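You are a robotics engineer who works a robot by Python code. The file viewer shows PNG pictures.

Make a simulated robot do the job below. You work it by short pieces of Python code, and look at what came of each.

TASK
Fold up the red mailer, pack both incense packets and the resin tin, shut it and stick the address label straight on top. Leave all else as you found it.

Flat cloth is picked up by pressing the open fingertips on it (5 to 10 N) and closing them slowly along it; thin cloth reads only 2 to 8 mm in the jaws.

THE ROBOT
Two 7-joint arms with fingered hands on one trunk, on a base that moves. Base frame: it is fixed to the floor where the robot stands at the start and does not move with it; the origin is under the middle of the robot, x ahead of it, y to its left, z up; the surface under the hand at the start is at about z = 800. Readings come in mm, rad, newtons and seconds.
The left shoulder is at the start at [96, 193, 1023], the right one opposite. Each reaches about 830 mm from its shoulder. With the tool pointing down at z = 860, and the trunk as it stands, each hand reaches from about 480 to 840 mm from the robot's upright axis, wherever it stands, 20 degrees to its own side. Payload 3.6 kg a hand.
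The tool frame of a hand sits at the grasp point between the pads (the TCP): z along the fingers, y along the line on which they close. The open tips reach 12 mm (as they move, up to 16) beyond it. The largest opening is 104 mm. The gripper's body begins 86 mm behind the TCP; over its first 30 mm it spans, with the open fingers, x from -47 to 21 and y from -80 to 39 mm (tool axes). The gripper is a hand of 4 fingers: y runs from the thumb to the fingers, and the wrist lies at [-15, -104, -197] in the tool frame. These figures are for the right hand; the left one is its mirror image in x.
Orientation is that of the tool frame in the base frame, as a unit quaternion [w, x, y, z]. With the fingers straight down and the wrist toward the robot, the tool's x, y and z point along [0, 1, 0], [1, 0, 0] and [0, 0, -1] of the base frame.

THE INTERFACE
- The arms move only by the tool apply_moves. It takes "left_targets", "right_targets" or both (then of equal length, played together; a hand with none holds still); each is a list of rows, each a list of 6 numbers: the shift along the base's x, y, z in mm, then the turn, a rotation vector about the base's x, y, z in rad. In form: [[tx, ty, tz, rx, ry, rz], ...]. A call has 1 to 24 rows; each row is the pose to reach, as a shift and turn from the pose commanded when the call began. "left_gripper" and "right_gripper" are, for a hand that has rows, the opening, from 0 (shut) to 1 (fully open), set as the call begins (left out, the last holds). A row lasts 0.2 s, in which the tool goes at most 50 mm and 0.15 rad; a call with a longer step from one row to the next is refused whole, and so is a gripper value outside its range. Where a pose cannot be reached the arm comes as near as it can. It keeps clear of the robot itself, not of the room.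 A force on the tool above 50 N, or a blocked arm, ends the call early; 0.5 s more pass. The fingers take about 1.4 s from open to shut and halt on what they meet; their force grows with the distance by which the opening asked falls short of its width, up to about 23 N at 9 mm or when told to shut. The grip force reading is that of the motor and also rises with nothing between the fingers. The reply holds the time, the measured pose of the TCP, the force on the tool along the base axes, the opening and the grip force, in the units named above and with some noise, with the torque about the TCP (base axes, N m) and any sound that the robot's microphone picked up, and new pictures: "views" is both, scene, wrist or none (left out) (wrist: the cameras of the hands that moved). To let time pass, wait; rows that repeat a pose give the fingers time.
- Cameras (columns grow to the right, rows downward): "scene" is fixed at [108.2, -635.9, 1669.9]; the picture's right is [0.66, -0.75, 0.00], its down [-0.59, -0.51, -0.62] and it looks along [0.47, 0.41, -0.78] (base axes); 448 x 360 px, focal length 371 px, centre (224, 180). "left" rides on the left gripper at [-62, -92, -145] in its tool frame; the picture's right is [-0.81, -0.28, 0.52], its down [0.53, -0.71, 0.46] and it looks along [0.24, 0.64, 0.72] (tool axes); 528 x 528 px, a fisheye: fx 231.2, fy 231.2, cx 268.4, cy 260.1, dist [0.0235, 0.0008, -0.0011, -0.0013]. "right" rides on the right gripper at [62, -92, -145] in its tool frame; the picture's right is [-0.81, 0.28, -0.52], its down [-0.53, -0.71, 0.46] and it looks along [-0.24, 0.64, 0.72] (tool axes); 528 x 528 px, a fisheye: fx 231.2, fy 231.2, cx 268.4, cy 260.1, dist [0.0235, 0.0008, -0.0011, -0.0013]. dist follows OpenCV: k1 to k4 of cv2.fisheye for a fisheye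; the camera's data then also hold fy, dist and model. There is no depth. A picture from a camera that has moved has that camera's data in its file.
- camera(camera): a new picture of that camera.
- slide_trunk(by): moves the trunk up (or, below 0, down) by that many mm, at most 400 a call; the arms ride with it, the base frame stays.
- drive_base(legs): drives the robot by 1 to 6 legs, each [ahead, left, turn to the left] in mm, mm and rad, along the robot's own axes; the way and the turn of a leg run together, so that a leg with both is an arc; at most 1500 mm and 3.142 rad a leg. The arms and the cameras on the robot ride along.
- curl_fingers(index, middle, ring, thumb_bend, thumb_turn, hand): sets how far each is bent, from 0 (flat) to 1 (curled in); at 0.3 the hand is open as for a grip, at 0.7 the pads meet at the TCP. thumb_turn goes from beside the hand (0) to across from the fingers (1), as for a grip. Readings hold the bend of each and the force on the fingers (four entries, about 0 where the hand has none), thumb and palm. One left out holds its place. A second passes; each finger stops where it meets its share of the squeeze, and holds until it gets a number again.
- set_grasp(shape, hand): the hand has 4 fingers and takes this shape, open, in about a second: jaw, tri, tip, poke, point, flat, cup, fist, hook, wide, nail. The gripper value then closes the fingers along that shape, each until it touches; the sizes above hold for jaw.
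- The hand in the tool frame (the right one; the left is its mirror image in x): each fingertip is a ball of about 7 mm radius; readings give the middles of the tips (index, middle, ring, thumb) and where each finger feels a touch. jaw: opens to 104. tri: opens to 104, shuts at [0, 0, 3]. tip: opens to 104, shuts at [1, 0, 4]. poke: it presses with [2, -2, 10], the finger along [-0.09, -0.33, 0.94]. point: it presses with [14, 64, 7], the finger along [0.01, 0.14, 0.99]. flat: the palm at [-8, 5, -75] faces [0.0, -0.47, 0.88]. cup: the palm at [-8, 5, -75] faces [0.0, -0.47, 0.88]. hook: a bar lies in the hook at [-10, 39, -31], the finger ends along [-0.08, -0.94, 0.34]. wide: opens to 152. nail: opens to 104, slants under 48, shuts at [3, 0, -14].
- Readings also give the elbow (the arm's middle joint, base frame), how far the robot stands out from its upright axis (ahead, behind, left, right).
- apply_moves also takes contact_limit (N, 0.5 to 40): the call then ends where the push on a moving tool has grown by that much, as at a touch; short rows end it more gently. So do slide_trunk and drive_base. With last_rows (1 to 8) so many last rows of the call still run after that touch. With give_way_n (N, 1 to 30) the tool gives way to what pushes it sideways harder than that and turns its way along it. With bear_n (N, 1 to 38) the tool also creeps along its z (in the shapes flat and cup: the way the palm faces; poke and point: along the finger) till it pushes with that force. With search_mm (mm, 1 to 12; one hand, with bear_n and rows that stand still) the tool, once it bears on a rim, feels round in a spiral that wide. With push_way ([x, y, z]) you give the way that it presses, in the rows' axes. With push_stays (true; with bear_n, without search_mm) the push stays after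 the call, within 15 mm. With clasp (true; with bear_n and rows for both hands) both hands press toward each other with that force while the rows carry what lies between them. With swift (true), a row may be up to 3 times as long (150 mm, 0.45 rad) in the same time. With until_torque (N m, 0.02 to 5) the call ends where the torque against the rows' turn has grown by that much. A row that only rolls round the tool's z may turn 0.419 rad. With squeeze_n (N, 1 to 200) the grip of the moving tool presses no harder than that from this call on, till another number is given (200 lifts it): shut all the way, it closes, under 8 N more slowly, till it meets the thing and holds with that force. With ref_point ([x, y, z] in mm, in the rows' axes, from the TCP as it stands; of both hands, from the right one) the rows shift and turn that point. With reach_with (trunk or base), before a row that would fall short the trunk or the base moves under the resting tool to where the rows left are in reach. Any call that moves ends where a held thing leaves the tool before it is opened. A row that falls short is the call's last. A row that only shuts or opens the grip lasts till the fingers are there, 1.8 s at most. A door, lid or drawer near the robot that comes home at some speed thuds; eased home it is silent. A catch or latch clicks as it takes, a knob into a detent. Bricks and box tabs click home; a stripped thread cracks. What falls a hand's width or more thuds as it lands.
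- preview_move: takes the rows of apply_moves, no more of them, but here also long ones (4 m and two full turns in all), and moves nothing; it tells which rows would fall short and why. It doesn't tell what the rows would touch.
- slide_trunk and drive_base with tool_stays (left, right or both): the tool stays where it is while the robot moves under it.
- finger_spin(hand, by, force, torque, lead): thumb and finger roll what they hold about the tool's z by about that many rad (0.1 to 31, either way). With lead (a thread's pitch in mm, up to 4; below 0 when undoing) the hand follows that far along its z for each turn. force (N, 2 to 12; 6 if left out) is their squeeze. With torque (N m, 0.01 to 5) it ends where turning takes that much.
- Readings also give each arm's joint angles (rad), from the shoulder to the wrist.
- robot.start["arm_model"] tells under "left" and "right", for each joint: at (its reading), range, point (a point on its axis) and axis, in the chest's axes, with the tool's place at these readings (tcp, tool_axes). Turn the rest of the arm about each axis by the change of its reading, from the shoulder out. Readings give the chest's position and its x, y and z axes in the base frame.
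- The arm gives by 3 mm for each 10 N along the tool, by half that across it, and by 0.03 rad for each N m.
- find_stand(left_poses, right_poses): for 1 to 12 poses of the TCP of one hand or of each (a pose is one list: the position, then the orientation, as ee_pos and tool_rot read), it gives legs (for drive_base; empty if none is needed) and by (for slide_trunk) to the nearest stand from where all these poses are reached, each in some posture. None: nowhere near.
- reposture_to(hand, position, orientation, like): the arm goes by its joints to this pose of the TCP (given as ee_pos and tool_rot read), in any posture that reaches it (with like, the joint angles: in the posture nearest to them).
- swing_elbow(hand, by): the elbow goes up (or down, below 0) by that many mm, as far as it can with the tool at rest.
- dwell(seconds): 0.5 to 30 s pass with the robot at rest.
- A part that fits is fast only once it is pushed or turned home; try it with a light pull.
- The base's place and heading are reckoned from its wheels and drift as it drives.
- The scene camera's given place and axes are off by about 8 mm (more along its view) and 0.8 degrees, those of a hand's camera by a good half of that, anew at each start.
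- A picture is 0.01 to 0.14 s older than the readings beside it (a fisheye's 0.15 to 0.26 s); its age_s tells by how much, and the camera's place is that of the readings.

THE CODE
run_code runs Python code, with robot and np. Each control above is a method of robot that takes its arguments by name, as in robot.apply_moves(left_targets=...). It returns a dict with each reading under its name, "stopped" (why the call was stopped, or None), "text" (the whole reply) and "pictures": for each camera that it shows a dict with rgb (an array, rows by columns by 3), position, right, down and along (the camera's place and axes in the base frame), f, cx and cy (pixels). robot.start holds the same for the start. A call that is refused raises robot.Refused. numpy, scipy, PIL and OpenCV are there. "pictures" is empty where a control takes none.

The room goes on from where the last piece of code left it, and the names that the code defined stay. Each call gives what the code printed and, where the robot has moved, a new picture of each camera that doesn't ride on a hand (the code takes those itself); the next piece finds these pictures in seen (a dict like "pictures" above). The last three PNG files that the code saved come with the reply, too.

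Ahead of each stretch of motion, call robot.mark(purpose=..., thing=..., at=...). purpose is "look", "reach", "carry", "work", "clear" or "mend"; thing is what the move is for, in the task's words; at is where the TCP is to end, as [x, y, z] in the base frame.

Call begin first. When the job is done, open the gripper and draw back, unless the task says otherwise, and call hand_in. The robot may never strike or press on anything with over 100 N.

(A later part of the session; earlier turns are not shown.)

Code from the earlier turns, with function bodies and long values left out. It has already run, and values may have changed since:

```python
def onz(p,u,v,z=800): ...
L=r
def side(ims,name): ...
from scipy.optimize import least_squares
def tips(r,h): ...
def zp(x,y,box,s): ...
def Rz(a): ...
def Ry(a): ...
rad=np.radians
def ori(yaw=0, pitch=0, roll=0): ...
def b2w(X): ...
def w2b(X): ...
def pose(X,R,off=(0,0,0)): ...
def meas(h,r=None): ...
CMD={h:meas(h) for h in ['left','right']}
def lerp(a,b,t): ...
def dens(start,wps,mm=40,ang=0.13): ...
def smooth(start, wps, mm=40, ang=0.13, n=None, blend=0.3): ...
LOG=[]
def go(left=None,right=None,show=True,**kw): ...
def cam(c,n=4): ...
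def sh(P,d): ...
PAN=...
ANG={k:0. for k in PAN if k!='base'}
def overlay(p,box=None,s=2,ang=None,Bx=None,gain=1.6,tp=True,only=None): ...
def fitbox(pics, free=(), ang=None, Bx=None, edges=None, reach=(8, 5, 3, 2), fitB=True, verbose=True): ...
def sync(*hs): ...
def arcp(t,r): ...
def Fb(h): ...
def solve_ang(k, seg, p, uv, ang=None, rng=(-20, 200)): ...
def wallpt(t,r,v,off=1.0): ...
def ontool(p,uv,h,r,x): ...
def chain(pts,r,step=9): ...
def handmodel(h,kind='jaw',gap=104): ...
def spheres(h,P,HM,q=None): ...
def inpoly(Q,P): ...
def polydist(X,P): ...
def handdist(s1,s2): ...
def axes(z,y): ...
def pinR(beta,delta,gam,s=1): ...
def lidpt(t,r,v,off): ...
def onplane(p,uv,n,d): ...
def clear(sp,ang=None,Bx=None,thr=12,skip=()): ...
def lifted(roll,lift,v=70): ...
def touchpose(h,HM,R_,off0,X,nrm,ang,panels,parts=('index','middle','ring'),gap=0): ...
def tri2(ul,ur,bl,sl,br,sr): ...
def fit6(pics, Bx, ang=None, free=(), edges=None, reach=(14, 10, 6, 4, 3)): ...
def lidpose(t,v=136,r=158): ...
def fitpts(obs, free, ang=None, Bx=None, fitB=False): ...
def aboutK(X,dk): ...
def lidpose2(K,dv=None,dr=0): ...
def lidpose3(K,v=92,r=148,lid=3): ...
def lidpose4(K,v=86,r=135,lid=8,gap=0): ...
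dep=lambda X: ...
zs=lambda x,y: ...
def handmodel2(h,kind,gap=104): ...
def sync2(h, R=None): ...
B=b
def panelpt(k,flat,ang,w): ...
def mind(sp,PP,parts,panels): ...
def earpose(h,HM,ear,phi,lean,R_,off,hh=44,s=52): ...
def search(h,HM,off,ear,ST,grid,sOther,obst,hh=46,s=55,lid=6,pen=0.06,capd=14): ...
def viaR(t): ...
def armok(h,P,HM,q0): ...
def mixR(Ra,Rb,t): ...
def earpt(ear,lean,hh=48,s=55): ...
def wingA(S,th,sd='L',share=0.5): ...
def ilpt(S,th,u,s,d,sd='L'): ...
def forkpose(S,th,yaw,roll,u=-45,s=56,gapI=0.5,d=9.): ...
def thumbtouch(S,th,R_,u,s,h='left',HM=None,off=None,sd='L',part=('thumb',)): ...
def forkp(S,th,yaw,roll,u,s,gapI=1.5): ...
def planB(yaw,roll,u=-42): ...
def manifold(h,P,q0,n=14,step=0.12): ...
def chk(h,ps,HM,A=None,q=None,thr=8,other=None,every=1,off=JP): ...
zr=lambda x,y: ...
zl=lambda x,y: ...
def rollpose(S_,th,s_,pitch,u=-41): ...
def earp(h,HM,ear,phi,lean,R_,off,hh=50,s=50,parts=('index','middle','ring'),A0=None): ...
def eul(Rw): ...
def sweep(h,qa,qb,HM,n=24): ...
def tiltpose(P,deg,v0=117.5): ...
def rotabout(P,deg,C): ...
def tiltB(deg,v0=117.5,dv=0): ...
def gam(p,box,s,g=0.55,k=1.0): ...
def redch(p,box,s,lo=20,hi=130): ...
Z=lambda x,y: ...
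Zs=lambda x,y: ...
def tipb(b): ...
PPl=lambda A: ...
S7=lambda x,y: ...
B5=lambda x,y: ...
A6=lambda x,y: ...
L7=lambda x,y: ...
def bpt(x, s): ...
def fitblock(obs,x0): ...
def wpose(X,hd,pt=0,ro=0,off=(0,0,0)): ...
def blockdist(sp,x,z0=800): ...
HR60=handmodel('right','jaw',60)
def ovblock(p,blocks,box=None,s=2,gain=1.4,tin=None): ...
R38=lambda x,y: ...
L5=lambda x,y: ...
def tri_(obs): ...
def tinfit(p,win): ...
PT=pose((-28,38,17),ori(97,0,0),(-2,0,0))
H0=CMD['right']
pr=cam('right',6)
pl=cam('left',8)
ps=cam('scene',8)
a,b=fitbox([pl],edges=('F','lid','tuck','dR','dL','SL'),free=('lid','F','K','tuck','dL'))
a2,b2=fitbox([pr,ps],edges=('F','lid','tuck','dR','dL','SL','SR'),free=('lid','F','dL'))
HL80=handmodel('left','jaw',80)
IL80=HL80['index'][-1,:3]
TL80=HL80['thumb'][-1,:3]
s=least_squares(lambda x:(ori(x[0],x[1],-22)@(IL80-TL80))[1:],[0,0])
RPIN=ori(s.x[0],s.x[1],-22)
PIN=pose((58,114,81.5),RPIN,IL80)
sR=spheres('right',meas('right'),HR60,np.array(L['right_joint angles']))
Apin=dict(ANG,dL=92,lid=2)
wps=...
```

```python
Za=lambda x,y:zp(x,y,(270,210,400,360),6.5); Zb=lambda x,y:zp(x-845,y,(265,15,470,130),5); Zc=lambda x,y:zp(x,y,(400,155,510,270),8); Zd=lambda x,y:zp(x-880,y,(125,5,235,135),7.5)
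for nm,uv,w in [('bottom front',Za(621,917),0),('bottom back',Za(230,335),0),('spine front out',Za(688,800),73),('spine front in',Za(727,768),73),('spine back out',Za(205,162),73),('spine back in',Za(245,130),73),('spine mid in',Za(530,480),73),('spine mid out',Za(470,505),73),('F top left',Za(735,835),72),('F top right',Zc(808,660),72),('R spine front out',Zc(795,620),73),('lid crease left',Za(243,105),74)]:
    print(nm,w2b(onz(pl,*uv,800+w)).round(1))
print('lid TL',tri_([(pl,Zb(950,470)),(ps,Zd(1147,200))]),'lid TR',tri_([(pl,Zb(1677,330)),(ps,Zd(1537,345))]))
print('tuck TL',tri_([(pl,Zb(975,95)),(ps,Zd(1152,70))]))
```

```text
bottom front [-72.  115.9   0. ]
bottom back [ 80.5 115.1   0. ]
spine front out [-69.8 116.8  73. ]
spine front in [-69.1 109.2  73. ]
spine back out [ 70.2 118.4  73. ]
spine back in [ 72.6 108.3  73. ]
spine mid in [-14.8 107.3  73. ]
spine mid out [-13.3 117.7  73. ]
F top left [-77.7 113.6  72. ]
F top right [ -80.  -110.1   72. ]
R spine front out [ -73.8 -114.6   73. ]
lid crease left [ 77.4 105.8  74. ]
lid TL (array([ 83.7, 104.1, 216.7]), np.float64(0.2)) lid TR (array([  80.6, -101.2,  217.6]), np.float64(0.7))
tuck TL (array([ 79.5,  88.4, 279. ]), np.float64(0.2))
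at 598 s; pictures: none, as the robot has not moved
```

```python
B[:]=[754.3,160.4,800,0.150]; ANG.update(K=87,lid=1.5,F=85,dL=54)
PTc=CMD['right']
robot.mark(purpose='work',thing='red mailer (hold it still)',at=PTc[0].tolist())
r=go(right=[sh(PTc,(0,0,-2))]*4,bear_n=12,push_way=[0,0,-1],push_stays=True,show=False); print(r['stopped'],r['right_contact_force'],w2b(meas('right')[0]).round(1))
PIN=pose((57,113.5,81.5),RPIN,IL80)
wps=[pose((30,185,110),ori(-2,-2,-20),IL80),pose((55,152,90),RPIN,IL80),pose((57,136,86.5),RPIN,IL80),pose((57,125,86),RPIN,IL80),pose((57,117,85.5),RPIN,IL80),sh(PIN,(0,0,3.5)),sh(PIN,(0,0,3.5))]
path=dens(CMD['left'],wps[:2],mm=22)+wps[2:]
robot.mark(purpose='work',thing='left dust flap of the red mailer',at=PIN[0].tolist())
r=go(left=path,left_gripper=0.77)
pl=cam('left',6); pr=cam('right',5)
A=dict(ANG,dL=92)
side([overlay(pl,(150,80,420,400),3.2,A),overlay(pr,(220,60,480,320),3.8,A)],'a.png')
```

```text
None [1.1, -1.4, 10.4] [-31.8  38.7  14.9]
t=600.9 stopped=None
 left: box=[  8.4 117.5  85.9] err=[-2.   0.1 -0.5] rerr=0.017 F=[-0.9  3.5  0. ] T=[0.0, -0.09, 0.1] gap=80.9 ff=[2.6, 0.1, 0.0, 0.0, 0.0, 0.0]
   tips=[[54.3, 113.7, 83.8], [54.2, 128.3, 76.4], [54.1, 145.2, 73.3], [-39.4, 114.1, 84.3]] q=[1.16, 1.17, -0.78, 2.35, 0.74, -1.23, 1.48] elb=[-217.  463.  235.]
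 right: box=[-31.9  38.8  14.9] err=[-0.1  0.1  0. ] rerr=0.000 F=[ 0.1 -0.8 12. ] T=[0.17, 0.06, 0.02] gap=47.8 ff=[8.7, 6.6, 0.0, 0.0, 10.9, 0.0]
   tips=[[-42.1, 68.5, 11.2], [-24.7, 71.5, 10.5], [-7.0, 68.3, 14.2], [-27.5, 6.3, 11.7]] q=[1.95, 0.28, -1.76, 1.5, 1.95, -0.86, -0.9] elb=[-169. -289.  282.]
 | left_touch: [[-10.2, 45.5, 4.6], -, -, -]
 | right_still pressing with: 12
 | right_touch: [[6.7, 29.0, 7.6], [-9.0, 28.0, 5.6], -, [0.0, -26.7, 2.1]]
at 601 s; pictures: scene, a.png
```

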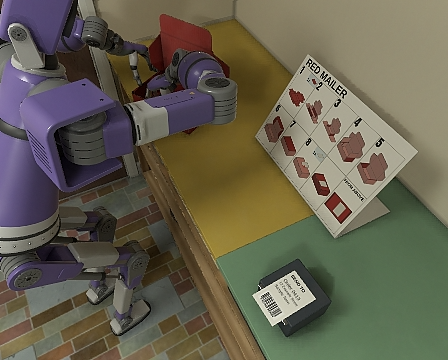

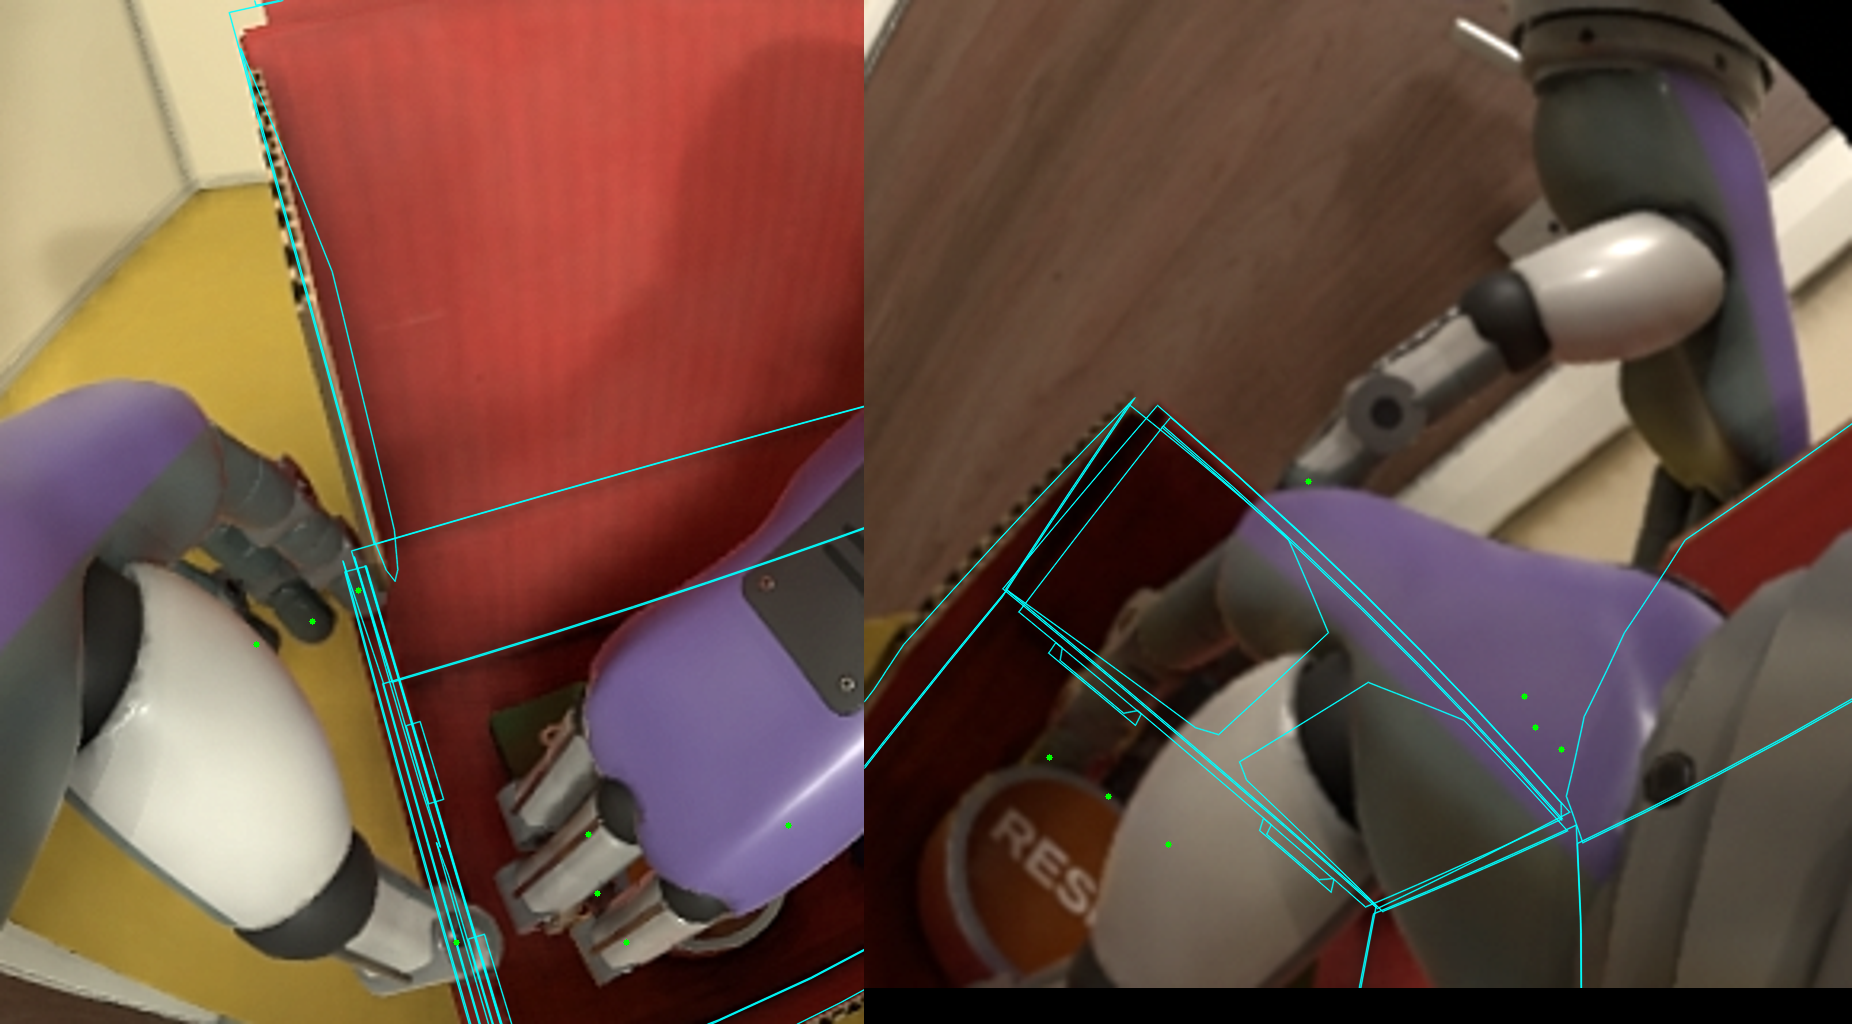

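```python
pl=cam('left',10)
side([gam(pl,(215,140,305,290),6.6,0.7,1.2),gam(pl,(240,260,330,410),6.6,0.7,1.2)],'a.png')
print(w2b(pl['position']).round(1))
```

```text
[-67.6 110.  236.3]
at 601 s; pictures: a.png
```

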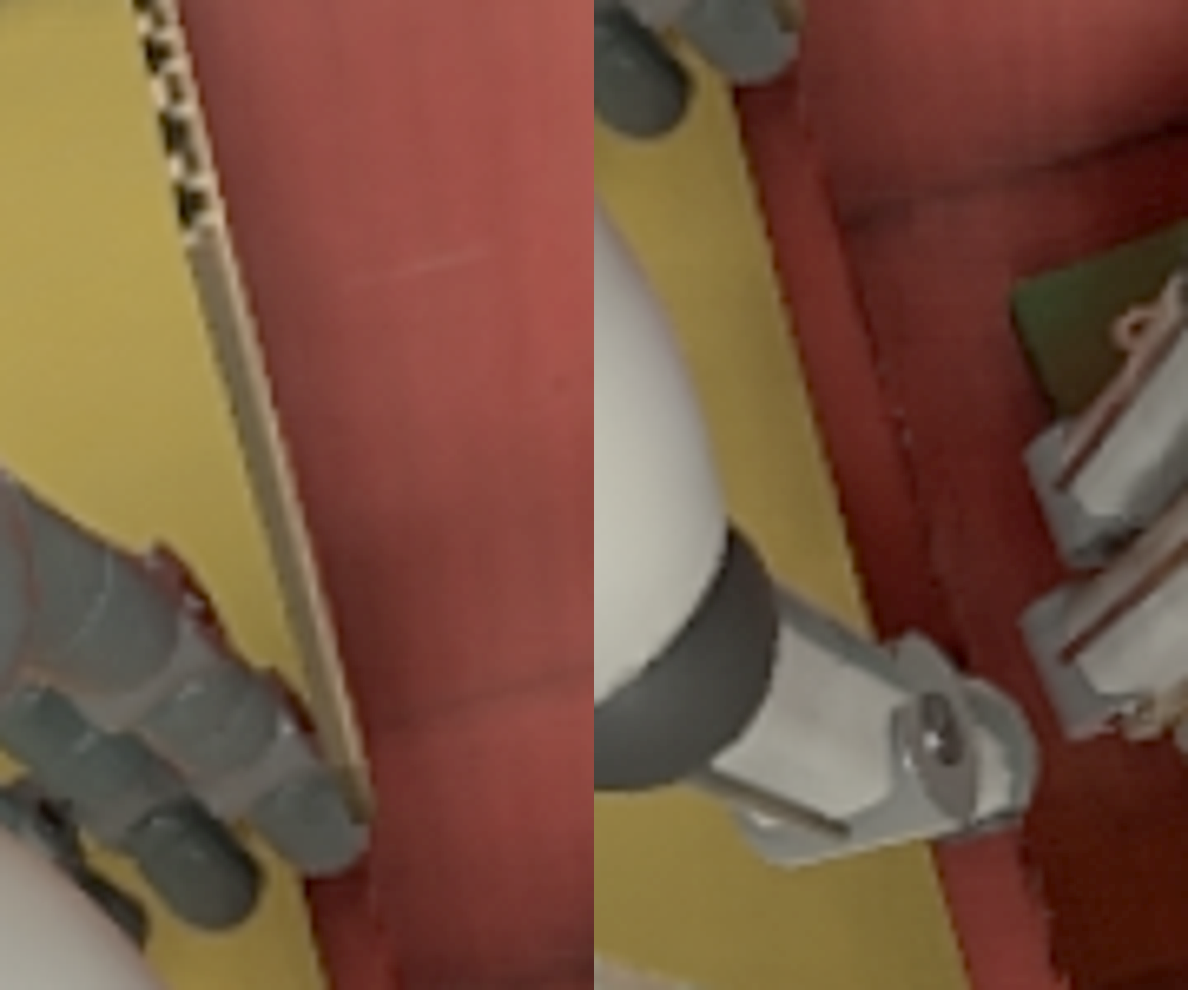

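```python
Za=lambda x,y:zp(x,y,(215,140,305,290),6.6); Zb=lambda x,y:zp(x-594,y,(240,260,330,410),6.6)
def onbw(p,uv,w): return w2b(onz(p,*uv,800+w)).round(1)
print('flap corner outer/inner',onbw(pl,Za(188,243),189),onbw(pl,Za(215,228),189))
print('flap low outer/inner',onbw(pl,Za(352,815),80),onbw(pl,Za(374,805),80))
print('flap mid outer/inner',onbw(pl,Za(285,600),135),onbw(pl,Za(312,590),135))
print('wall outer',onbw(pl,Zb(745,130),73),onbw(pl,Zb(850,560),73),onbw(pl,Zb(960,950),73))
print('wall inner',onbw(pl,Zb(812,130),73),onbw(pl,Zb(935,570),73),onbw(pl,Zb(1050,940),73))
print('index tip sides',onbw(pl,Za(372,835),83),'thumb',onbw(pl,Zb(1040,770),84))
```

```text
flap corner outer/inner [ 16.6 109.1 189. ] [ 17.5 107.2 189. ]
flap low outer/inner [ 56.3 108.4  80. ] [ 56.9 105.2  80. ]
flap mid outer/inner [ 40.5 109.2 135. ] [ 40.8 106.4 135. ]
wall outer [ 46.5 116.8  73. ] [-13.3 118.1  73. ] [-57.8 117.9  73. ]
wall inner [ 43.5 108.4  73. ] [-17.2 109.4  73. ] [-59.4 109.   73. ]
index tip sides [ 49.9 106.7  83. ] thumb [-43.6 105.3  84. ]
at 601 s; pictures: none, as the robot has not moved
```

```python
RPIN2=Rz(rad(-1.2))@RPIN
PIN=pose((61,111.5,82),RPIN2,IL80)
robot.mark(purpose='work',thing='red mailer (hold it by the left wall)',at=PIN[0].tolist())
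r=go(left=[sh(PIN,(0,0,3)),sh(PIN,(0,0,1.5))],show=False)
r=go(left=[sh(PIN,(0,0,-1))]*7,bear_n=18,push_way=[0,0,-1],push_stays=True)
pl=cam('left',10)
side([gam(pl,(215,140,305,290),6.6,0.7,1.2),gam(pl,(240,260,330,410),6.6,0.7,1.2)],'a.png')
```

```text
t=603.9 stopped=None
 left: box=[ 16.2 117.6  84.2] err=[0. 0. 0.] rerr=0.000 F=[-2.4  2.4 16.1] T=[-0.01, -0.12, 0.03] gap=80.4 ff=[11.5, 0.0, 0.0, 0.0, 6.6, 0.0]
   tips=[[63.0, 111.5, 82.1], [62.2, 127.2, 75.0], [62.6, 144.1, 71.8], [-33.0, 115.1, 82.7]] q=[1.15, 1.17, -0.78, 2.32, 0.75, -1.19, 1.43] elb=[-214.  457.  233.]
 right: box=[-32.   38.7  14.7] err=[-0.2  0.  -0.2] rerr=0.002 F=[ 2.  -0.8 13.2] T=[0.08, 0.03, 0.0] gap=48.2 ff=[10.5, 7.6, 0.0, 0.0, 12.5, 0.0]
   tips=[[-41.3, 68.8, 10.3], [-26.2, 70.8, 12.4], [-7.1, 68.2, 14.1], [-27.6, 6.2, 11.5]] q=[1.95, 0.28, -1.76, 1.5, 1.95, -0.86, -0.9] elb=[-168. -290.  283.]
 | left_mean force: [-2.67, 3.96, 17.85]
 | left_still pressing with: 18
 | left_touch: [[-4.8, 51.2, 9.5], -, -, [5.3, -55.1, 9.9]]
 | right_mean force: [2.17, -0.7, 11.95]
 | right_still pressing with: 12
 | right_touch: [[5.7, 28.8, 6.8], [-10.2, 28.4, 5.8], -, [-0.7, -29.5, 3.2]]
at 604 s; pictures: scene, a.png
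```

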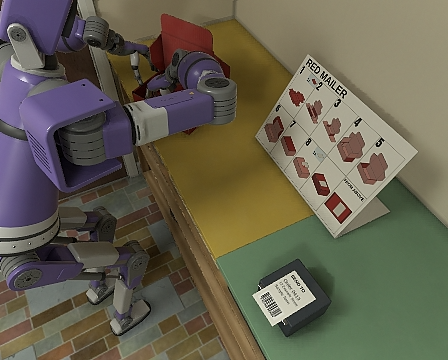

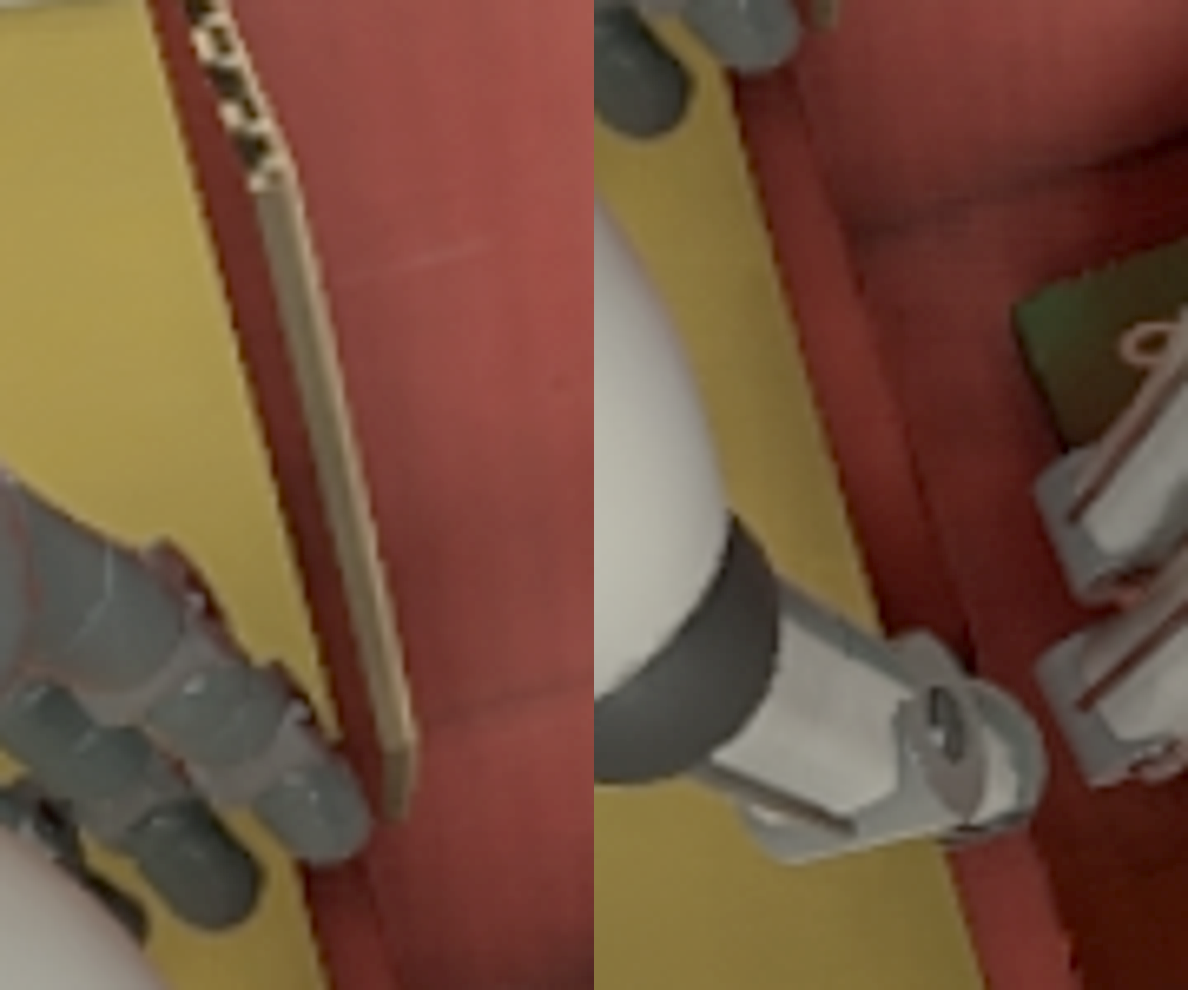

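```python
ANG.update(dL=96)
def lidA(al,t=0,dR=None):
    A=dict(ANG,lid=al+90-ANG['K'],tuck=t)
    if dR is not None: A['dR']=dR
    return A
def flapball(A,r_=104,d=43,n=8.8): return panelpt('dR',(146.5+r_,-106-d),A,1.2-n)
def lidball(A,r_,v,n=8.8): return panelpt('lid',(146.5+r_,v),A,1.2-n)
def tuckball(A,s_,v,n=8.8): return panelpt('tuck',(293.5+s_,v),A,1.2-n)
A0=lidA(-1.5,0,97); Tb=flapball(A0); Ib=lidball(A0,112,-91); dv=Ib-Tb; print(Tb.round(1),Ib.round(1),np.linalg.norm(dv))
gapS=np.linalg.norm(dv)-15.3; HRS=handmodel('right','jaw',gapS); IS=HRS['index'][-1,:3]; TS=HRS['thumb'][-1,:3]; print(gapS,np.linalg.norm(IS-TS))
sL=spheres('left',meas('left'),HL80,np.array(L['left_joint angles']))
for ro in (35,45,55):
    s=least_squares(lambda x:ori(x[0],x[1],ro)@(IS-TS)-dv,[20,0]); RS_=ori(s.x[0],s.x[1],ro); print('roll',ro,s.x.round(1),s.fun.round(1))
    phs=[-6,10,28,46,64,80,97]; As=[lidA(-1.5,0,max(f,0)) for f in phs]
    wps=[pose(flapball(lidA(-1.5,0,f)),RS_,TS) for f in phs]
    chk('right',wps,HRS,A=As,off=TS,thr=6,q=[2,1,-1.6,2,1.2,-0.8,0.5])
```

```text
[  37.3 -109.5  178.2] [ 90.  -91.  184.8] 56.28263304527791
40.98263304527791 55.9203811954146
roll 35 [16.5  5. ] [-0.3 -0.1 -0. ]
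  0 [  94. -148.  177.] e 0 [ 2.   0.7 -1.4  1.3  1.9 -0.8  0.2]  thumb-dR:0 
  1 [  82. -150.  177.] e 0 [ 2.   0.7 -1.4  1.4  1.9 -0.8  0.3]  thumb-dR:-2 
  2 [  69. -148.  177.] e 0 [ 2.   0.7 -1.4  1.5  1.9 -0.8  0.3]  thumb-dR:-1 
  3 [  56. -142.  178.] e 0 [ 2.   0.8 -1.5  1.5  1.9 -0.8  0.4]  thumb-dR:-1 
  4 [  46. -133.  178.] e 0 [ 2.   0.8 -1.5  1.6  1.8 -0.7  0.4]  thumb-dR:-1 
  5 [  40. -122.  178.] e 0 [ 2.   0.8 -1.5  1.6  1.8 -0.7  0.5]  index-lid:2 index-dR:3 thumb-dR:-1 
  6 [  37. -109.  178.] e 0 [ 2.   0.8 -1.5  1.7  1.7 -0.7  0.5]  index-lid:-1 index-dR:3 middle-lid:4 middle-dR:4 thumb-dR:-1 
roll 45 [17.4  4.4] [-0.3 -0.1 -0. ]
  0 [  94. -148.  177.] e 0 [ 1.9  0.6 -1.4  1.2  2.1 -0.9  0.1]  thumb-dR:1 
  1 [  82. -150.  177.] e 0 [ 1.9  0.7 -1.4  1.3  2.1 -0.8  0.1]  thumb-dR:-1 
  2 [  69. -148.  177.] e 0 [ 1.9  0.7 -1.4  1.4  2.1 -0.8  0.1]  thumb-dR:-1 
  3 [  56. -142.  178.] e 0 [ 1.9  0.8 -1.4  1.4  2.1 -0.8  0.2]  thumb-dR:-1 
  4 [  46. -133.  178.] e 0 [ 1.9  0.8 -1.4  1.5  2.1 -0.7  0.2]  thumb-dR:-1 
  5 [  40. -122.  178.] e 0 [ 1.9  0.8 -1.4  1.6  2.  -0.7  0.3]  index-lid:2 index-dR:3 thumb-dR:-1 
  6 [  37. -109.  178.] e 0 [ 2.   0.8 -1.5  1.6  2.  -0.7  0.3]  index-lid:-1 index-dR:4 middle-lid:3 middle-dR:4 thumb-dR:-1 
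roll 55 [18.2  4. ] [-0.3 -0.1 -0. ]
  0 [  94. -148.  177.] e 0 [ 1.9  0.6 -1.3  1.1  2.3 -0.9 -0. ]  thumb-dR:2 
  1 [  82. -150.  177.] e 0 [ 1.9  0.6 -1.3  1.2  2.3 -0.9 -0. ]  thumb-dR:-1 
  2 [  69. -148.  177.] e 0 [ 1.8  0.7 -1.3  1.2  2.3 -0.9  0. ]  thumb-dR:-1 
  3 [  56. -142.  178.] e 0 [ 1.8  0.7 -1.3  1.3  2.3 -0.8  0.1]  thumb-dR:-1 
  4 [  46. -133.  178.] e 0 [ 1.8  0.8 -1.3  1.4  2.3 -0.8  0.1]  thumb-dR:-1 
  5 [  40. -122.  178.] e 0 [ 1.8  0.8 -1.4  1.5  2.3 -0.8  0.1]  index-lid:2 index-dR:3 thumb-dR:-1 
  6 [  37. -109.  178.] e 0 [ 1.9  0.8 -1.4  1.5  2.2 -0.7  0.2]  index-lid:-1 index-dR:4 middle-lid:3 middle-dR:5 thumb-dR:-1
at 604 s; pictures: none, as the robot has not moved
```

```python
s=least_squares(lambda x:ori(x[0],x[1],45)@(IS-TS)-dv,[20,0]); HS,PS_=s.x; RS_=ori(HS,PS_,45)
phs=[-8,10,28,46,64,80,97]; FOLD=[pose(flapball(lidA(-1.5,0,f)),RS_,TS) for f in phs]
start=pose((-34,36,100),ori(94,0,0))
trav=smooth(start,[pose((-28,-50,150),ori(66,0,14)),pose((20,-150,208),ori(38,3,32)),pose((72,-186,212),RS_,TS),pose((100,-168,196),RS_,TS),FOLD[0]],mm=36,ang=0.135)
q=chk('right',trav,HRS,A=lidA(-1.5,0,0),off=TS,thr=12,other=sL); print(len(trav))
# closing arc: index rides the lid
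def closepose(al):
    A=lidA(al,0,92 if al>20 else 97)
    k=np.clip((al-32)/48,0,1); rot=min(al+1.5,32)*(1-k)-k*(PS_+9)
    R_=Ry(-rad(rot))@ori(HS+(10-HS)*k+6*np.sin(np.pi*k),PS_,45*(1-k))
    return pose(lidball(A,112+6*k,-91-3*np.sin(np.pi*min(1,k*1.2))),R_,IS),A
CL=[closepose(al) for al in (4,10,16,22,28,34,42,50,58,66,74,80,85)]
q=chk('right',[P for P,A in CL],HRS,A=[A for P,A in CL],off=TS,thr=6,other=sL,q=q)
```

```text
0 [-34. -12. 109.] e 0 [ 2.1  0.4 -1.7  1.6  2.  -0.9 -0.6]   55
  1 [-36. -32. 120.] e 0 [ 2.2  0.5 -1.7  1.7  2.  -0.9 -0.6]   80
  2 [-37. -52. 132.] e 0 [ 2.2  0.5 -1.7  1.7  2.1 -0.9 -0.5]   103
  3 [-36. -71. 144.] e 0 [ 2.2  0.6 -1.7  1.7  2.1 -0.9 -0.4]   126
  4 [-33. -90. 156.] e 0 [ 2.2  0.6 -1.7  1.7  2.1 -0.9 -0.4]   151
  5 [ -27. -110.  168.] e 0 [ 2.2  0.7 -1.7  1.6  2.2 -0.9 -0.3]   176
  6 [ -20. -129.  180.] e 0 [ 2.2  0.7 -1.7  1.6  2.2 -1.  -0.3]   198
  7 [ -10. -146.  191.] e 0 [ 2.2  0.8 -1.7  1.5  2.3 -1.  -0.2]  ring-dR:6 219
  8 [   3. -160.  200.] e 0 [ 2.2  0.8 -1.7  1.5  2.3 -1.  -0.2]  middle-dR:8 ring-dR:0 242
  9 [  19. -171.  206.] e 0 [ 2.2  0.8 -1.7  1.4  2.4 -0.9 -0.1]  index-dR:11 middle-dR:2 ring-dR:-5 263
  10 [  40. -178.  209.] e 0 [ 2.2  0.8 -1.6  1.4  2.4 -0.9 -0.1]  index-dR:10 middle-dR:9 277
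  11 [  66. -181.  209.] e 0 [ 2.2  0.8 -1.6  1.3  2.4 -0.9 -0.1]   291
  12 [  93. -171.  199.] e 0 [ 2.1  0.7 -1.6  1.2  2.4 -0.8 -0.1]  thumb-dR:6 287
  13 [  96. -147.  177.] e 0 [ 2.1  0.6 -1.6  1.2  2.4 -0.8 -0. ]  thumb-dR:3 258
14
  0 [  28. -109.  174.] e 0 [ 2.2  0.8 -1.8  1.7  2.2 -0.4  0.1]  index-lid:-1 index-dR:4 middle-lid:4 middle-dR:5 thumb-dR:-1 210
  1 [  17. -109.  168.] e 0 [ 2.1  0.9 -1.8  1.8  2.2 -0.3  0.1]  index-lid:-1 index-dR:4 middle-lid:4 middle-dR:5 thumb-dR:-1 209
  2 [   8. -109.  161.] e 0 [ 2.1  0.9 -1.8  1.9  2.1 -0.2  0. ]  index-lid:-1 index-dR:4 middle-lid:4 middle-dR:5 thumb-dR:-1 208
  3 [  -1. -109.  153.] e 0 [ 2.   1.  -1.8  1.9  2.1 -0.1 -0. ]  index-lid:-1 index-dR:4 middle-lid:4 middle-dR:5 thumb-dR:-5 208
  4 [  -9. -109.  145.] e 0 [ 1.9  1.  -1.7  2.   2.1 -0.1 -0.1]  index-lid:-1 index-dR:4 middle-lid:4 middle-dR:5 thumb-dR:-5 207
  5 [ -19. -110.  139.] e 0 [ 2.   1.  -1.8  2.   2.   0.  -0.1]  index-lid:-1 index-dR:5 middle-lid:3 middle-dR:4 thumb-dR:-3 208
  6 [ -36. -114.  138.] e 0 [ 2.5  0.9 -2.4  2.1  2.3  0.2 -0.2]  index-lid:-1 middle-lid:1 middle-dR:1 thumb-dR:0 209
  7 [ -51. -117.  135.] e 0 [ 2.7  0.8 -2.6  2.2  2.7  0.2 -0.5]  index-lid:-1 middle-lid:-1 middle-dR:0 206
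  8 [ -65. -116.  130.] e 16 [ 2.7  0.7 -2.6  2.2  2.9  0.2 -0.6]  index-lid:-1 middle-lid:-2 middle-dR:-1 201
  9 [ -76. -113.  124.] e 34 [ 2.7  0.6 -2.6  2.1  2.9  0.1 -0.5]  index-lid:-1 middle-lid:-2 middle-dR:-2 196
  10 [ -85. -109.  117.] e 52 [ 2.7  0.5 -2.6  1.9  2.9 -0.1 -0.4]  index-lid:-1 middle-lid:-2 middle-dR:-2 thumb-tuck:0 167
  11 [ -89. -107.  112.] e 0 [ 2.9  0.3 -2.6  2.2  1.2 -0.5  1.6]  index-lid:-1 middle-lid:-1 middle-dR:-1 thumb-tuck:1 142
  12 [ -91. -107.  101.] e 0 [ 2.9  0.3 -2.5  2.2  1.1 -0.5  1.7]  index-lid:-1 middle-lid:-1 middle-dR:-1 thumb-tuck:5 141
at 604 s; pictures: none, as the robot has not moved
```

```python
A0=lidA(-1.5,0,97); Tb=flapball(A0,88,43); Ib=lidball(A0,90,-91); dv=Ib-Tb
gapS=np.linalg.norm(dv)-15.0; HRS=handmodel('right','jaw',gapS); IS=HRS['index'][-1,:3]; TS=HRS['thumb'][-1,:3]; print(gapS)
s=least_squares(lambda x:ori(x[0],x[1],42)@(IS-TS)-dv,[20,0]); HS,PS_=s.x; RS_=ori(HS,PS_,42); print(s.x)
FOLD=[pose(flapball(lidA(-1.5,0,f),88,43),RS_,TS) for f in phs]
trav=smooth(start,[pose((-30,-55,158),ori(62,0,14)),pose((8,-150,222),ori(34,0,30)),pose((60,-182,226),RS_,TS),pose((98,-172,200),RS_,TS),pose((101,-153,172),RS_,TS),FOLD[0]],mm=36,ang=0.135)
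q=chk('right',trav,HRS,A=lidA(-1.5,0,0),off=TS,thr=12,other=sL); print(len(trav))
q=chk('right',FOLD,HRS,A=[lidA(-1.5,0,max(f,0)) for f in phs],off=TS,thr=3,q=q)
def closepose(al):
    A=lidA(al,0,92 if al>20 else 97)
    k=np.clip((al-30)/45,0,1); k2=np.clip((al-45)/40,0,1)
    R_=ori(HS+(8-HS)*k2+5*np.sin(np.pi*k),PS_+(-10-PS_)*k,42*(1-k))
    return pose(lidball(A,90+30*k2,-91-2*np.sin(np.pi*k)+6*k2**2),R_,IS),A
CL=[closepose(al) for al in (4,10,16,22,28,34,42,50,58,66,74,80,85)]
q=chk('right',[P for P,A in CL],HRS,A=[A for P,A in CL],off=TS,thr=5,other=sL,q=q)
```

```text
40.74706075219936
[11.6224 -3.6937]
  0 [-35. -12. 110.] e 0 [ 2.1  0.4 -1.7  1.7  2.  -0.9 -0.6]   55
  1 [-38. -32. 123.] e 0 [ 2.2  0.5 -1.7  1.7  2.  -0.9 -0.5]   81
  2 [-40. -52. 136.] e 0 [ 2.2  0.5 -1.7  1.7  2.1 -0.9 -0.4]   102
  3 [-40. -71. 149.] e 0 [ 2.2  0.6 -1.7  1.7  2.1 -0.9 -0.3]   125
  4 [-39. -91. 163.] e 0 [ 2.2  0.7 -1.7  1.7  2.1 -0.9 -0.3]   150
  5 [ -34. -111.  178.] e 0 [ 2.3  0.7 -1.7  1.7  2.2 -0.9 -0.2]   174
  6 [ -28. -132.  194.] e 0 [ 2.3  0.8 -1.7  1.7  2.2 -0.9 -0.1]   197
  7 [ -18. -150.  207.] e 0 [ 2.3  0.8 -1.7  1.6  2.2 -0.9 -0.1]   220
  8 [  -4. -164.  217.] e 0 [ 2.3  0.8 -1.7  1.6  2.3 -1.  -0. ]   244
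  9 [  17. -173.  222.] e 0 [ 2.3  0.8 -1.7  1.5  2.3 -0.9  0. ]  ring-dR:9 267
  10 [  44. -178.  223.] e 0 [ 2.3  0.8 -1.7  1.4  2.3 -0.9  0.1]   285
  11 [  76. -178.  215.] e 0 [ 2.2  0.7 -1.7  1.2  2.4 -0.9  0.1]   292
  12 [  99. -166.  191.] e 0 [ 2.2  0.6 -1.7  1.1  2.4 -0.9  0. ]  thumb-dR:8 278
  13 [  95. -147.  161.] e 0 [ 2.1  0.6 -1.7  1.1  2.4 -0.8  0. ]  thumb-dR:4 251
14
  0 [  95. -147.  161.] e 0 [ 2.1  0.6 -1.7  1.1  2.4 -0.8  0. ]   
  1 [  82. -150.  161.] e 0 [ 2.1  0.6 -1.7  1.2  2.3 -0.8  0.1]  thumb-dR:-1 
  2 [  68. -148.  161.] e 0 [ 2.1  0.7 -1.7  1.3  2.3 -0.8  0.1]  thumb-dR:-1 
  3 [  56. -142.  162.] e 0 [ 2.2  0.7 -1.8  1.4  2.3 -0.7  0.1]  thumb-dR:-1 
  4 [  46. -133.  162.] e 0 [ 2.2  0.7 -1.8  1.5  2.3 -0.7  0.2]  thumb-dR:-1 
  5 [  40. -122.  162.] e 0 [ 2.2  0.7 -1.8  1.5  2.2 -0.6  0.2]  index-lid:2 index-dR:3 thumb-dR:-1 
  6 [  37. -109.  162.] e 0 [ 2.2  0.7 -1.8  1.5  2.2 -0.6  0.3]  index-lid:-1 middle-lid:2 thumb-dR:-1 
  0 [  28. -109.  163.] e 0 [ 2.2  0.7 -1.8  1.6  2.2 -0.6  0.3]  index-lid:-1 middle-lid:1 middle-dR:2 thumb-dR:-1 203
  1 [  19. -109.  163.] e 0 [ 2.2  0.8 -1.9  1.6  2.2 -0.6  0.3]  index-lid:-1 middle-lid:0 middle-dR:1 thumb-dR:-1 202
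  2 [   9. -109.  161.] e 0 [ 2.2  0.8 -1.9  1.7  2.2 -0.6  0.3]  index-lid:-1 middle-lid:-1 middle-dR:0 thumb-dR:-1 201
  3 [   0. -109.  159.] e 0 [ 2.3  0.8 -1.9  1.7  2.2 -0.5  0.4]  index-lid:-1 middle-lid:-2 middle-dR:-1 ring-lid:4 ring-dR:4 thumb-dR:-5 201
  4 [  -9. -109.  156.] e 0 [ 2.3  0.8 -1.9  1.8  2.1 -0.5  0.4]  index-lid:-1 middle-lid:-4 middle-dR:-2 ring-lid:3 ring-dR:3 thumb-dR:-5 200
  5 [ -17. -112.  153.] e 0 [ 2.3  0.8 -2.   1.8  2.1 -0.5  0.4]  index-lid:-1 middle-lid:-4 middle-dR:-3 ring-lid:5 ring-dR:4 thumb-dR:-3 201
  6 [ -26. -115.  148.] e 0 [ 2.4  0.8 -2.   1.8  2.  -0.6  0.5]  index-lid:-1 middle-lid:-4 middle-dR:-3 thumb-dR:1 201
  7 [ -38. -116.  144.] e 0 [ 2.5  0.7 -2.1  1.9  1.8 -0.6  0.6]  index-lid:-1 middle-lid:-3 middle-dR:-3 thumb-dR:2 202
  8 [ -52. -114.  140.] e 0 [ 2.6  0.7 -2.2  2.   1.6 -0.6  0.9]  index-lid:-1 middle-lid:-2 middle-dR:-2 thumb-lid:4 thumb-dR:4 191
  9 [ -66. -110.  133.] e 0 [ 2.7  0.6 -2.3  2.1  1.5 -0.6  1.1]  index-lid:-1 middle-lid:-2 middle-dR:-1 thumb-lid:2 thumb-tuck:1 163
  10 [ -79. -103.  123.] e 0 [ 2.8  0.4 -2.3  2.1  1.3 -0.7  1.4]  index-lid:-1 middle-lid:-1 middle-dR:0 thumb-tuck:-5 132
  11 [ -88. -100.  113.] e 0 [ 2.7  0.4 -2.3  2.2  1.3 -0.8  1.5]  index-lid:-1 middle-lid:-1 middle-dR:0 thumb-tuck:1 126
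  12 [-93. -99. 103.] e 0 [ 2.7  0.4 -2.3  2.2  1.2 -0.8  1.5]  index-lid:-1 middle-lid:-1 middle-dR:1 125
at 604 s; pictures: none, as the robot has not moved
```

```python
sync2('right',PT[1]); X0=w2b(meas('right')[0]); R97=ori(97,0,0)
p1=[pose(X0+(0,0,1),R97),pose(X0+(0,0,2),R97),pose(X0+(0,0,8),R97),pose(X0+(0,-1,32),R97),pose(X0+(-1,-2,62),R97),start]
robot.mark(purpose='clear',thing='resin tin',at=start[0].tolist())
r=go(right=p1,right_gripper=0.6,show=False); print(r['stopped'],r['right_finger_gap'])
pr0=cam('right',3)
if not r['stopped']:
    robot.mark(purpose='reach',thing='right dust flap of the red mailer',at=FOLD[0][0].tolist())
    r=go(right=trav,right_gripper=gapS/104,squeeze_n=200,show=False); print(r['stopped'])
if not r['stopped']:
    robot.mark(purpose='work',thing='right dust flap of the red mailer',at=FOLD[-1][0].tolist())
    r=go(right=FOLD[1:]+[FOLD[-1]]*2)
pr=cam('right',5); pl=cam('left',5); ps=cam('scene',4)
A=lidA(-1.5,0,97)
side([overlay(pr,None,1.85,A),overlay(pl,None,1.85,A)],'a.png')
```

```text
right cmd-meas [ 0.2 -1.3 -6.3] fit 1.1
None 60.6
None
t=611.5 stopped=stopped in row 7 (left hand): the held thing left the tool; the commanded pose is now the measured one
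 left: box=[ 16.3 116.1  79.8] err=[ 0.2 -1.5 -4.4] rerr=0.020 F=[ 1.4  1.9 13.8] T=[-0.19, 0.76, -0.11] gap=81.9 ff=[0.0, 0.0, 0.1, 0.0, 14.0, 0.0]
   tips=[[63.4, 110.8, 76.3], [62.2, 125.6, 69.7], [62.6, 142.5, 66.4], [-33.6, 110.7, 79.7]] q=[1.15, 1.16, -0.78, 2.3, 0.76, -1.18, 1.42] elb=[-214.  458.  233.]
 right: box=[  66.6 -113.6  161.6] err=[0. 0. 0.] rerr=0.000 F=[ 0.6 -0.5  1.6] T=[0.01, 0.03, 0.04] gap=42.7 ff=[0.1, 0.0, 0.0, 0.0, 0.7, 0.0]
   tips=[[92.1, -99.4, 161.2], [94.4, -111.7, 149.9], [98.2, -126.6, 140.4], [37.8, -118.1, 161.6]] q=[2.17, 0.73, -1.79, 1.51, 2.25, -0.64, 0.23] elb=[-248. -404.  351.]
 | left_still pressing with: 18
 | left_touch: [-, -, -, [-2.4, -55.6, 9.9]]
 | right_touch: [-, -, -, [5.8, -37.6, 4.4]]
 | stopped in row 7 (left hand): the held thing left the tool; the commanded pose is now the measured one
at 612 s; pictures: scene, a.png
```

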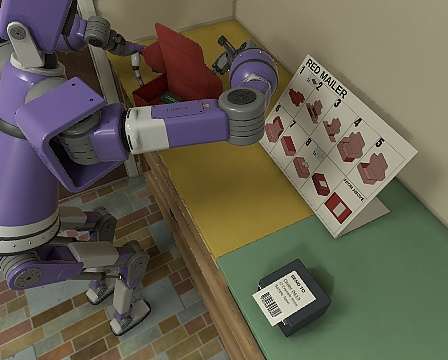

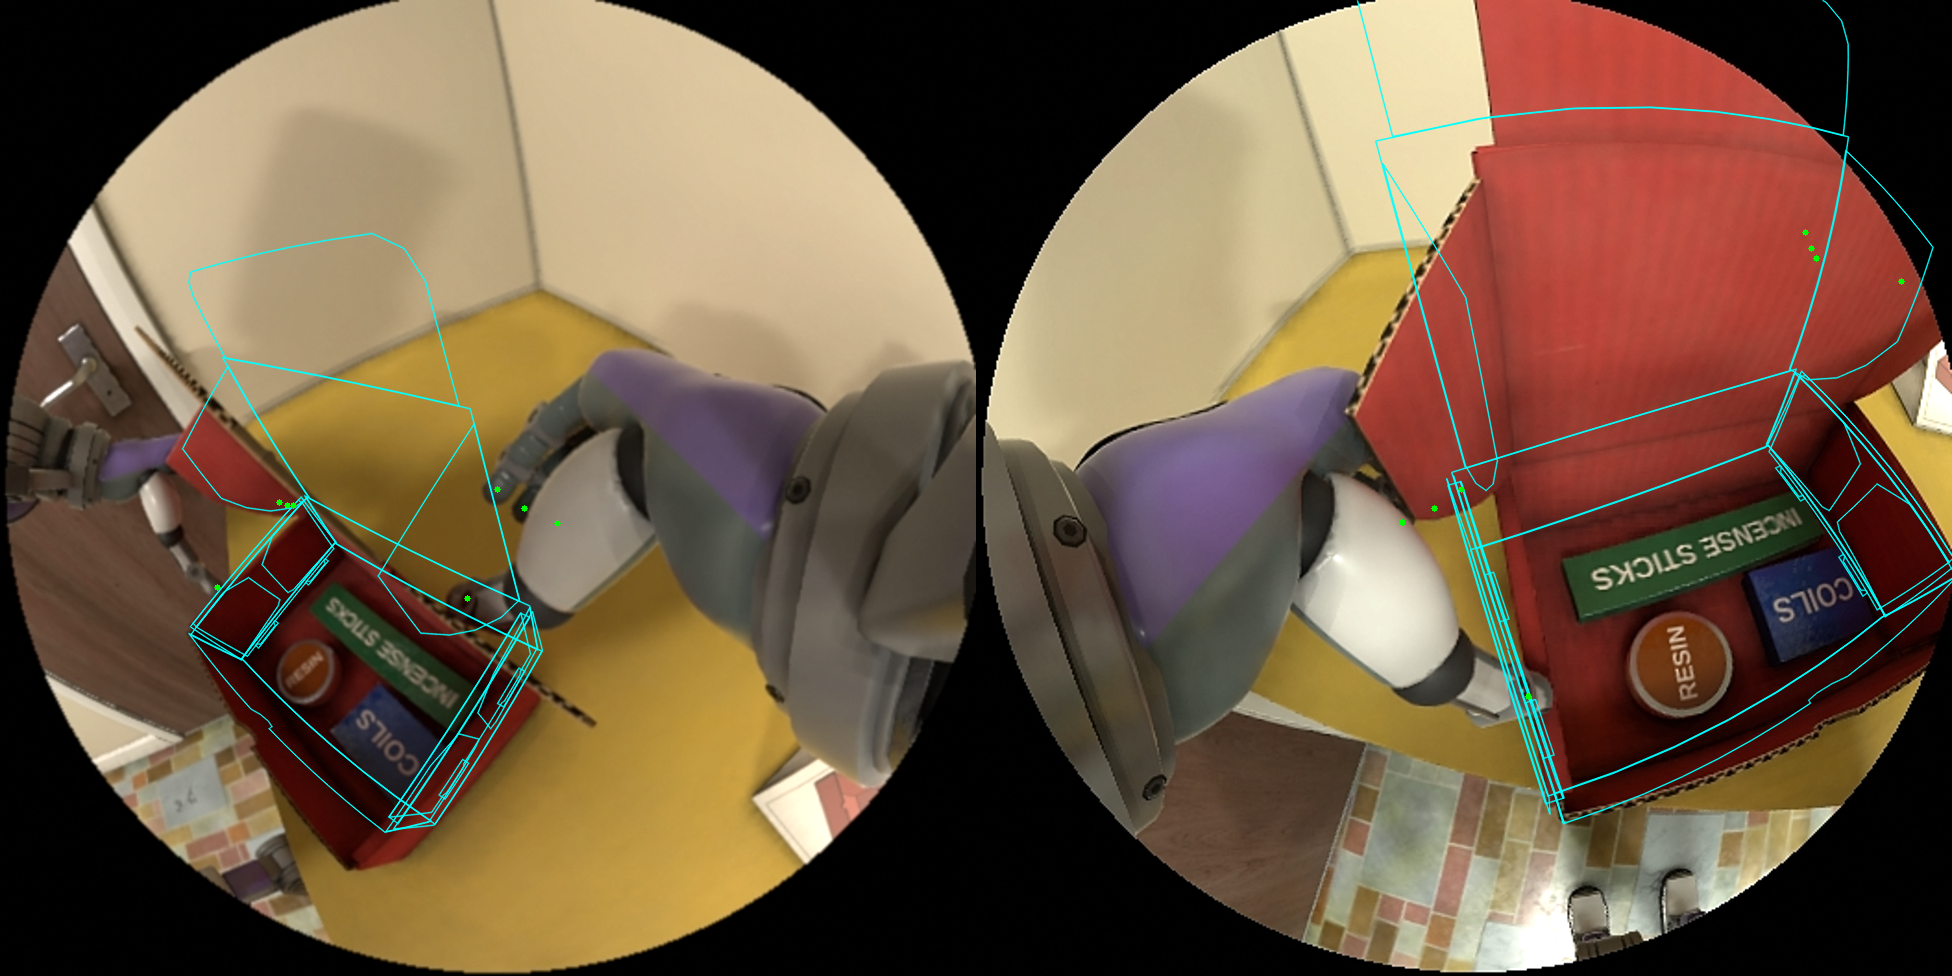

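```python
for r_ in LOG[-4:]:
    print(r_['time'],w2b(tips(r_,'left')).round(1).tolist() if False else [w2b(x).round(1).tolist() for x in tips(r_,'left')[[0,3]]],r_['left_finger forces'],np.round(np.array(r_['left_contact_force'])@Rz(B[3]),1),r_.get('left_touch'))
pr=cam('right',6); pl=cam('left',6); ps=cam('scene',6)
def rotB(deg,C):
    c=b2w(C); o=c+Rz(rad(deg))@(B[:3]-c); return np.r_[o[:2],800,B[3]+rad(deg)]
a,b=fitbox([ps,pl,pr],free=('lid','dR','dL'),ang=dict(ANG,dL=55,dR=5),Bx=rotB(-12,(-33,113,0)),edges=('F','lid','tuck','dL','dR','SR','SL'),reach=(14,10,6,4,3,2))
side([overlay(pr0,None,1.2,lidA(-1.5)),overlay(pl,None,1.3,a,b),overlay(ps,(120,0,270,160),4,a,b)],'a.png')
```

```text
603.9 [[63.0, 111.5, 82.1], [-33.0, 115.1, 82.7]] [11.5, 0.0, 0.0, 0.0, 6.6, 0.0] [-2.4  2.4 16.1] [[-4.8, 51.2, 9.5], None, None, [5.3, -55.1, 9.9]]
606.4 [[62.7, 110.6, 81.6], [-34.2, 113.2, 81.7]] [10.6, 0.0, 0.1, 0.0, 9.6, 0.0] [-1.   3.5 17.4] [[-3.7, 49.8, 8.4], None, None, [3.4, -55.2, 10.1]]
609.7 [[62.6, 110.9, 81.7], [-33.1, 111.8, 83.1]] [12.2, 0.1, 0.0, 0.0, 8.0, 0.1] [-1.2  4.1 18.5] [[-3.5, 50.2, 9.7], None, None, [3.0, -53.4, 9.3]]
611.5 [[63.4, 110.8, 76.3], [-33.6, 110.7, 79.7]] [0.0, 0.0, 0.1, 0.0, 14.0, 0.0] [ 1.4  1.9 13.8] [None, None, None, [-2.4, -55.6, 9.9]]
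n [113, 85, 233] med 0.37 B [729.7862 148.9719 800.       0.0011] {'lid': np.float64(11.1), 'dR': np.float64(0.8), 'dL': np.float64(55.1)}
at 612 s; pictures: a.png
```

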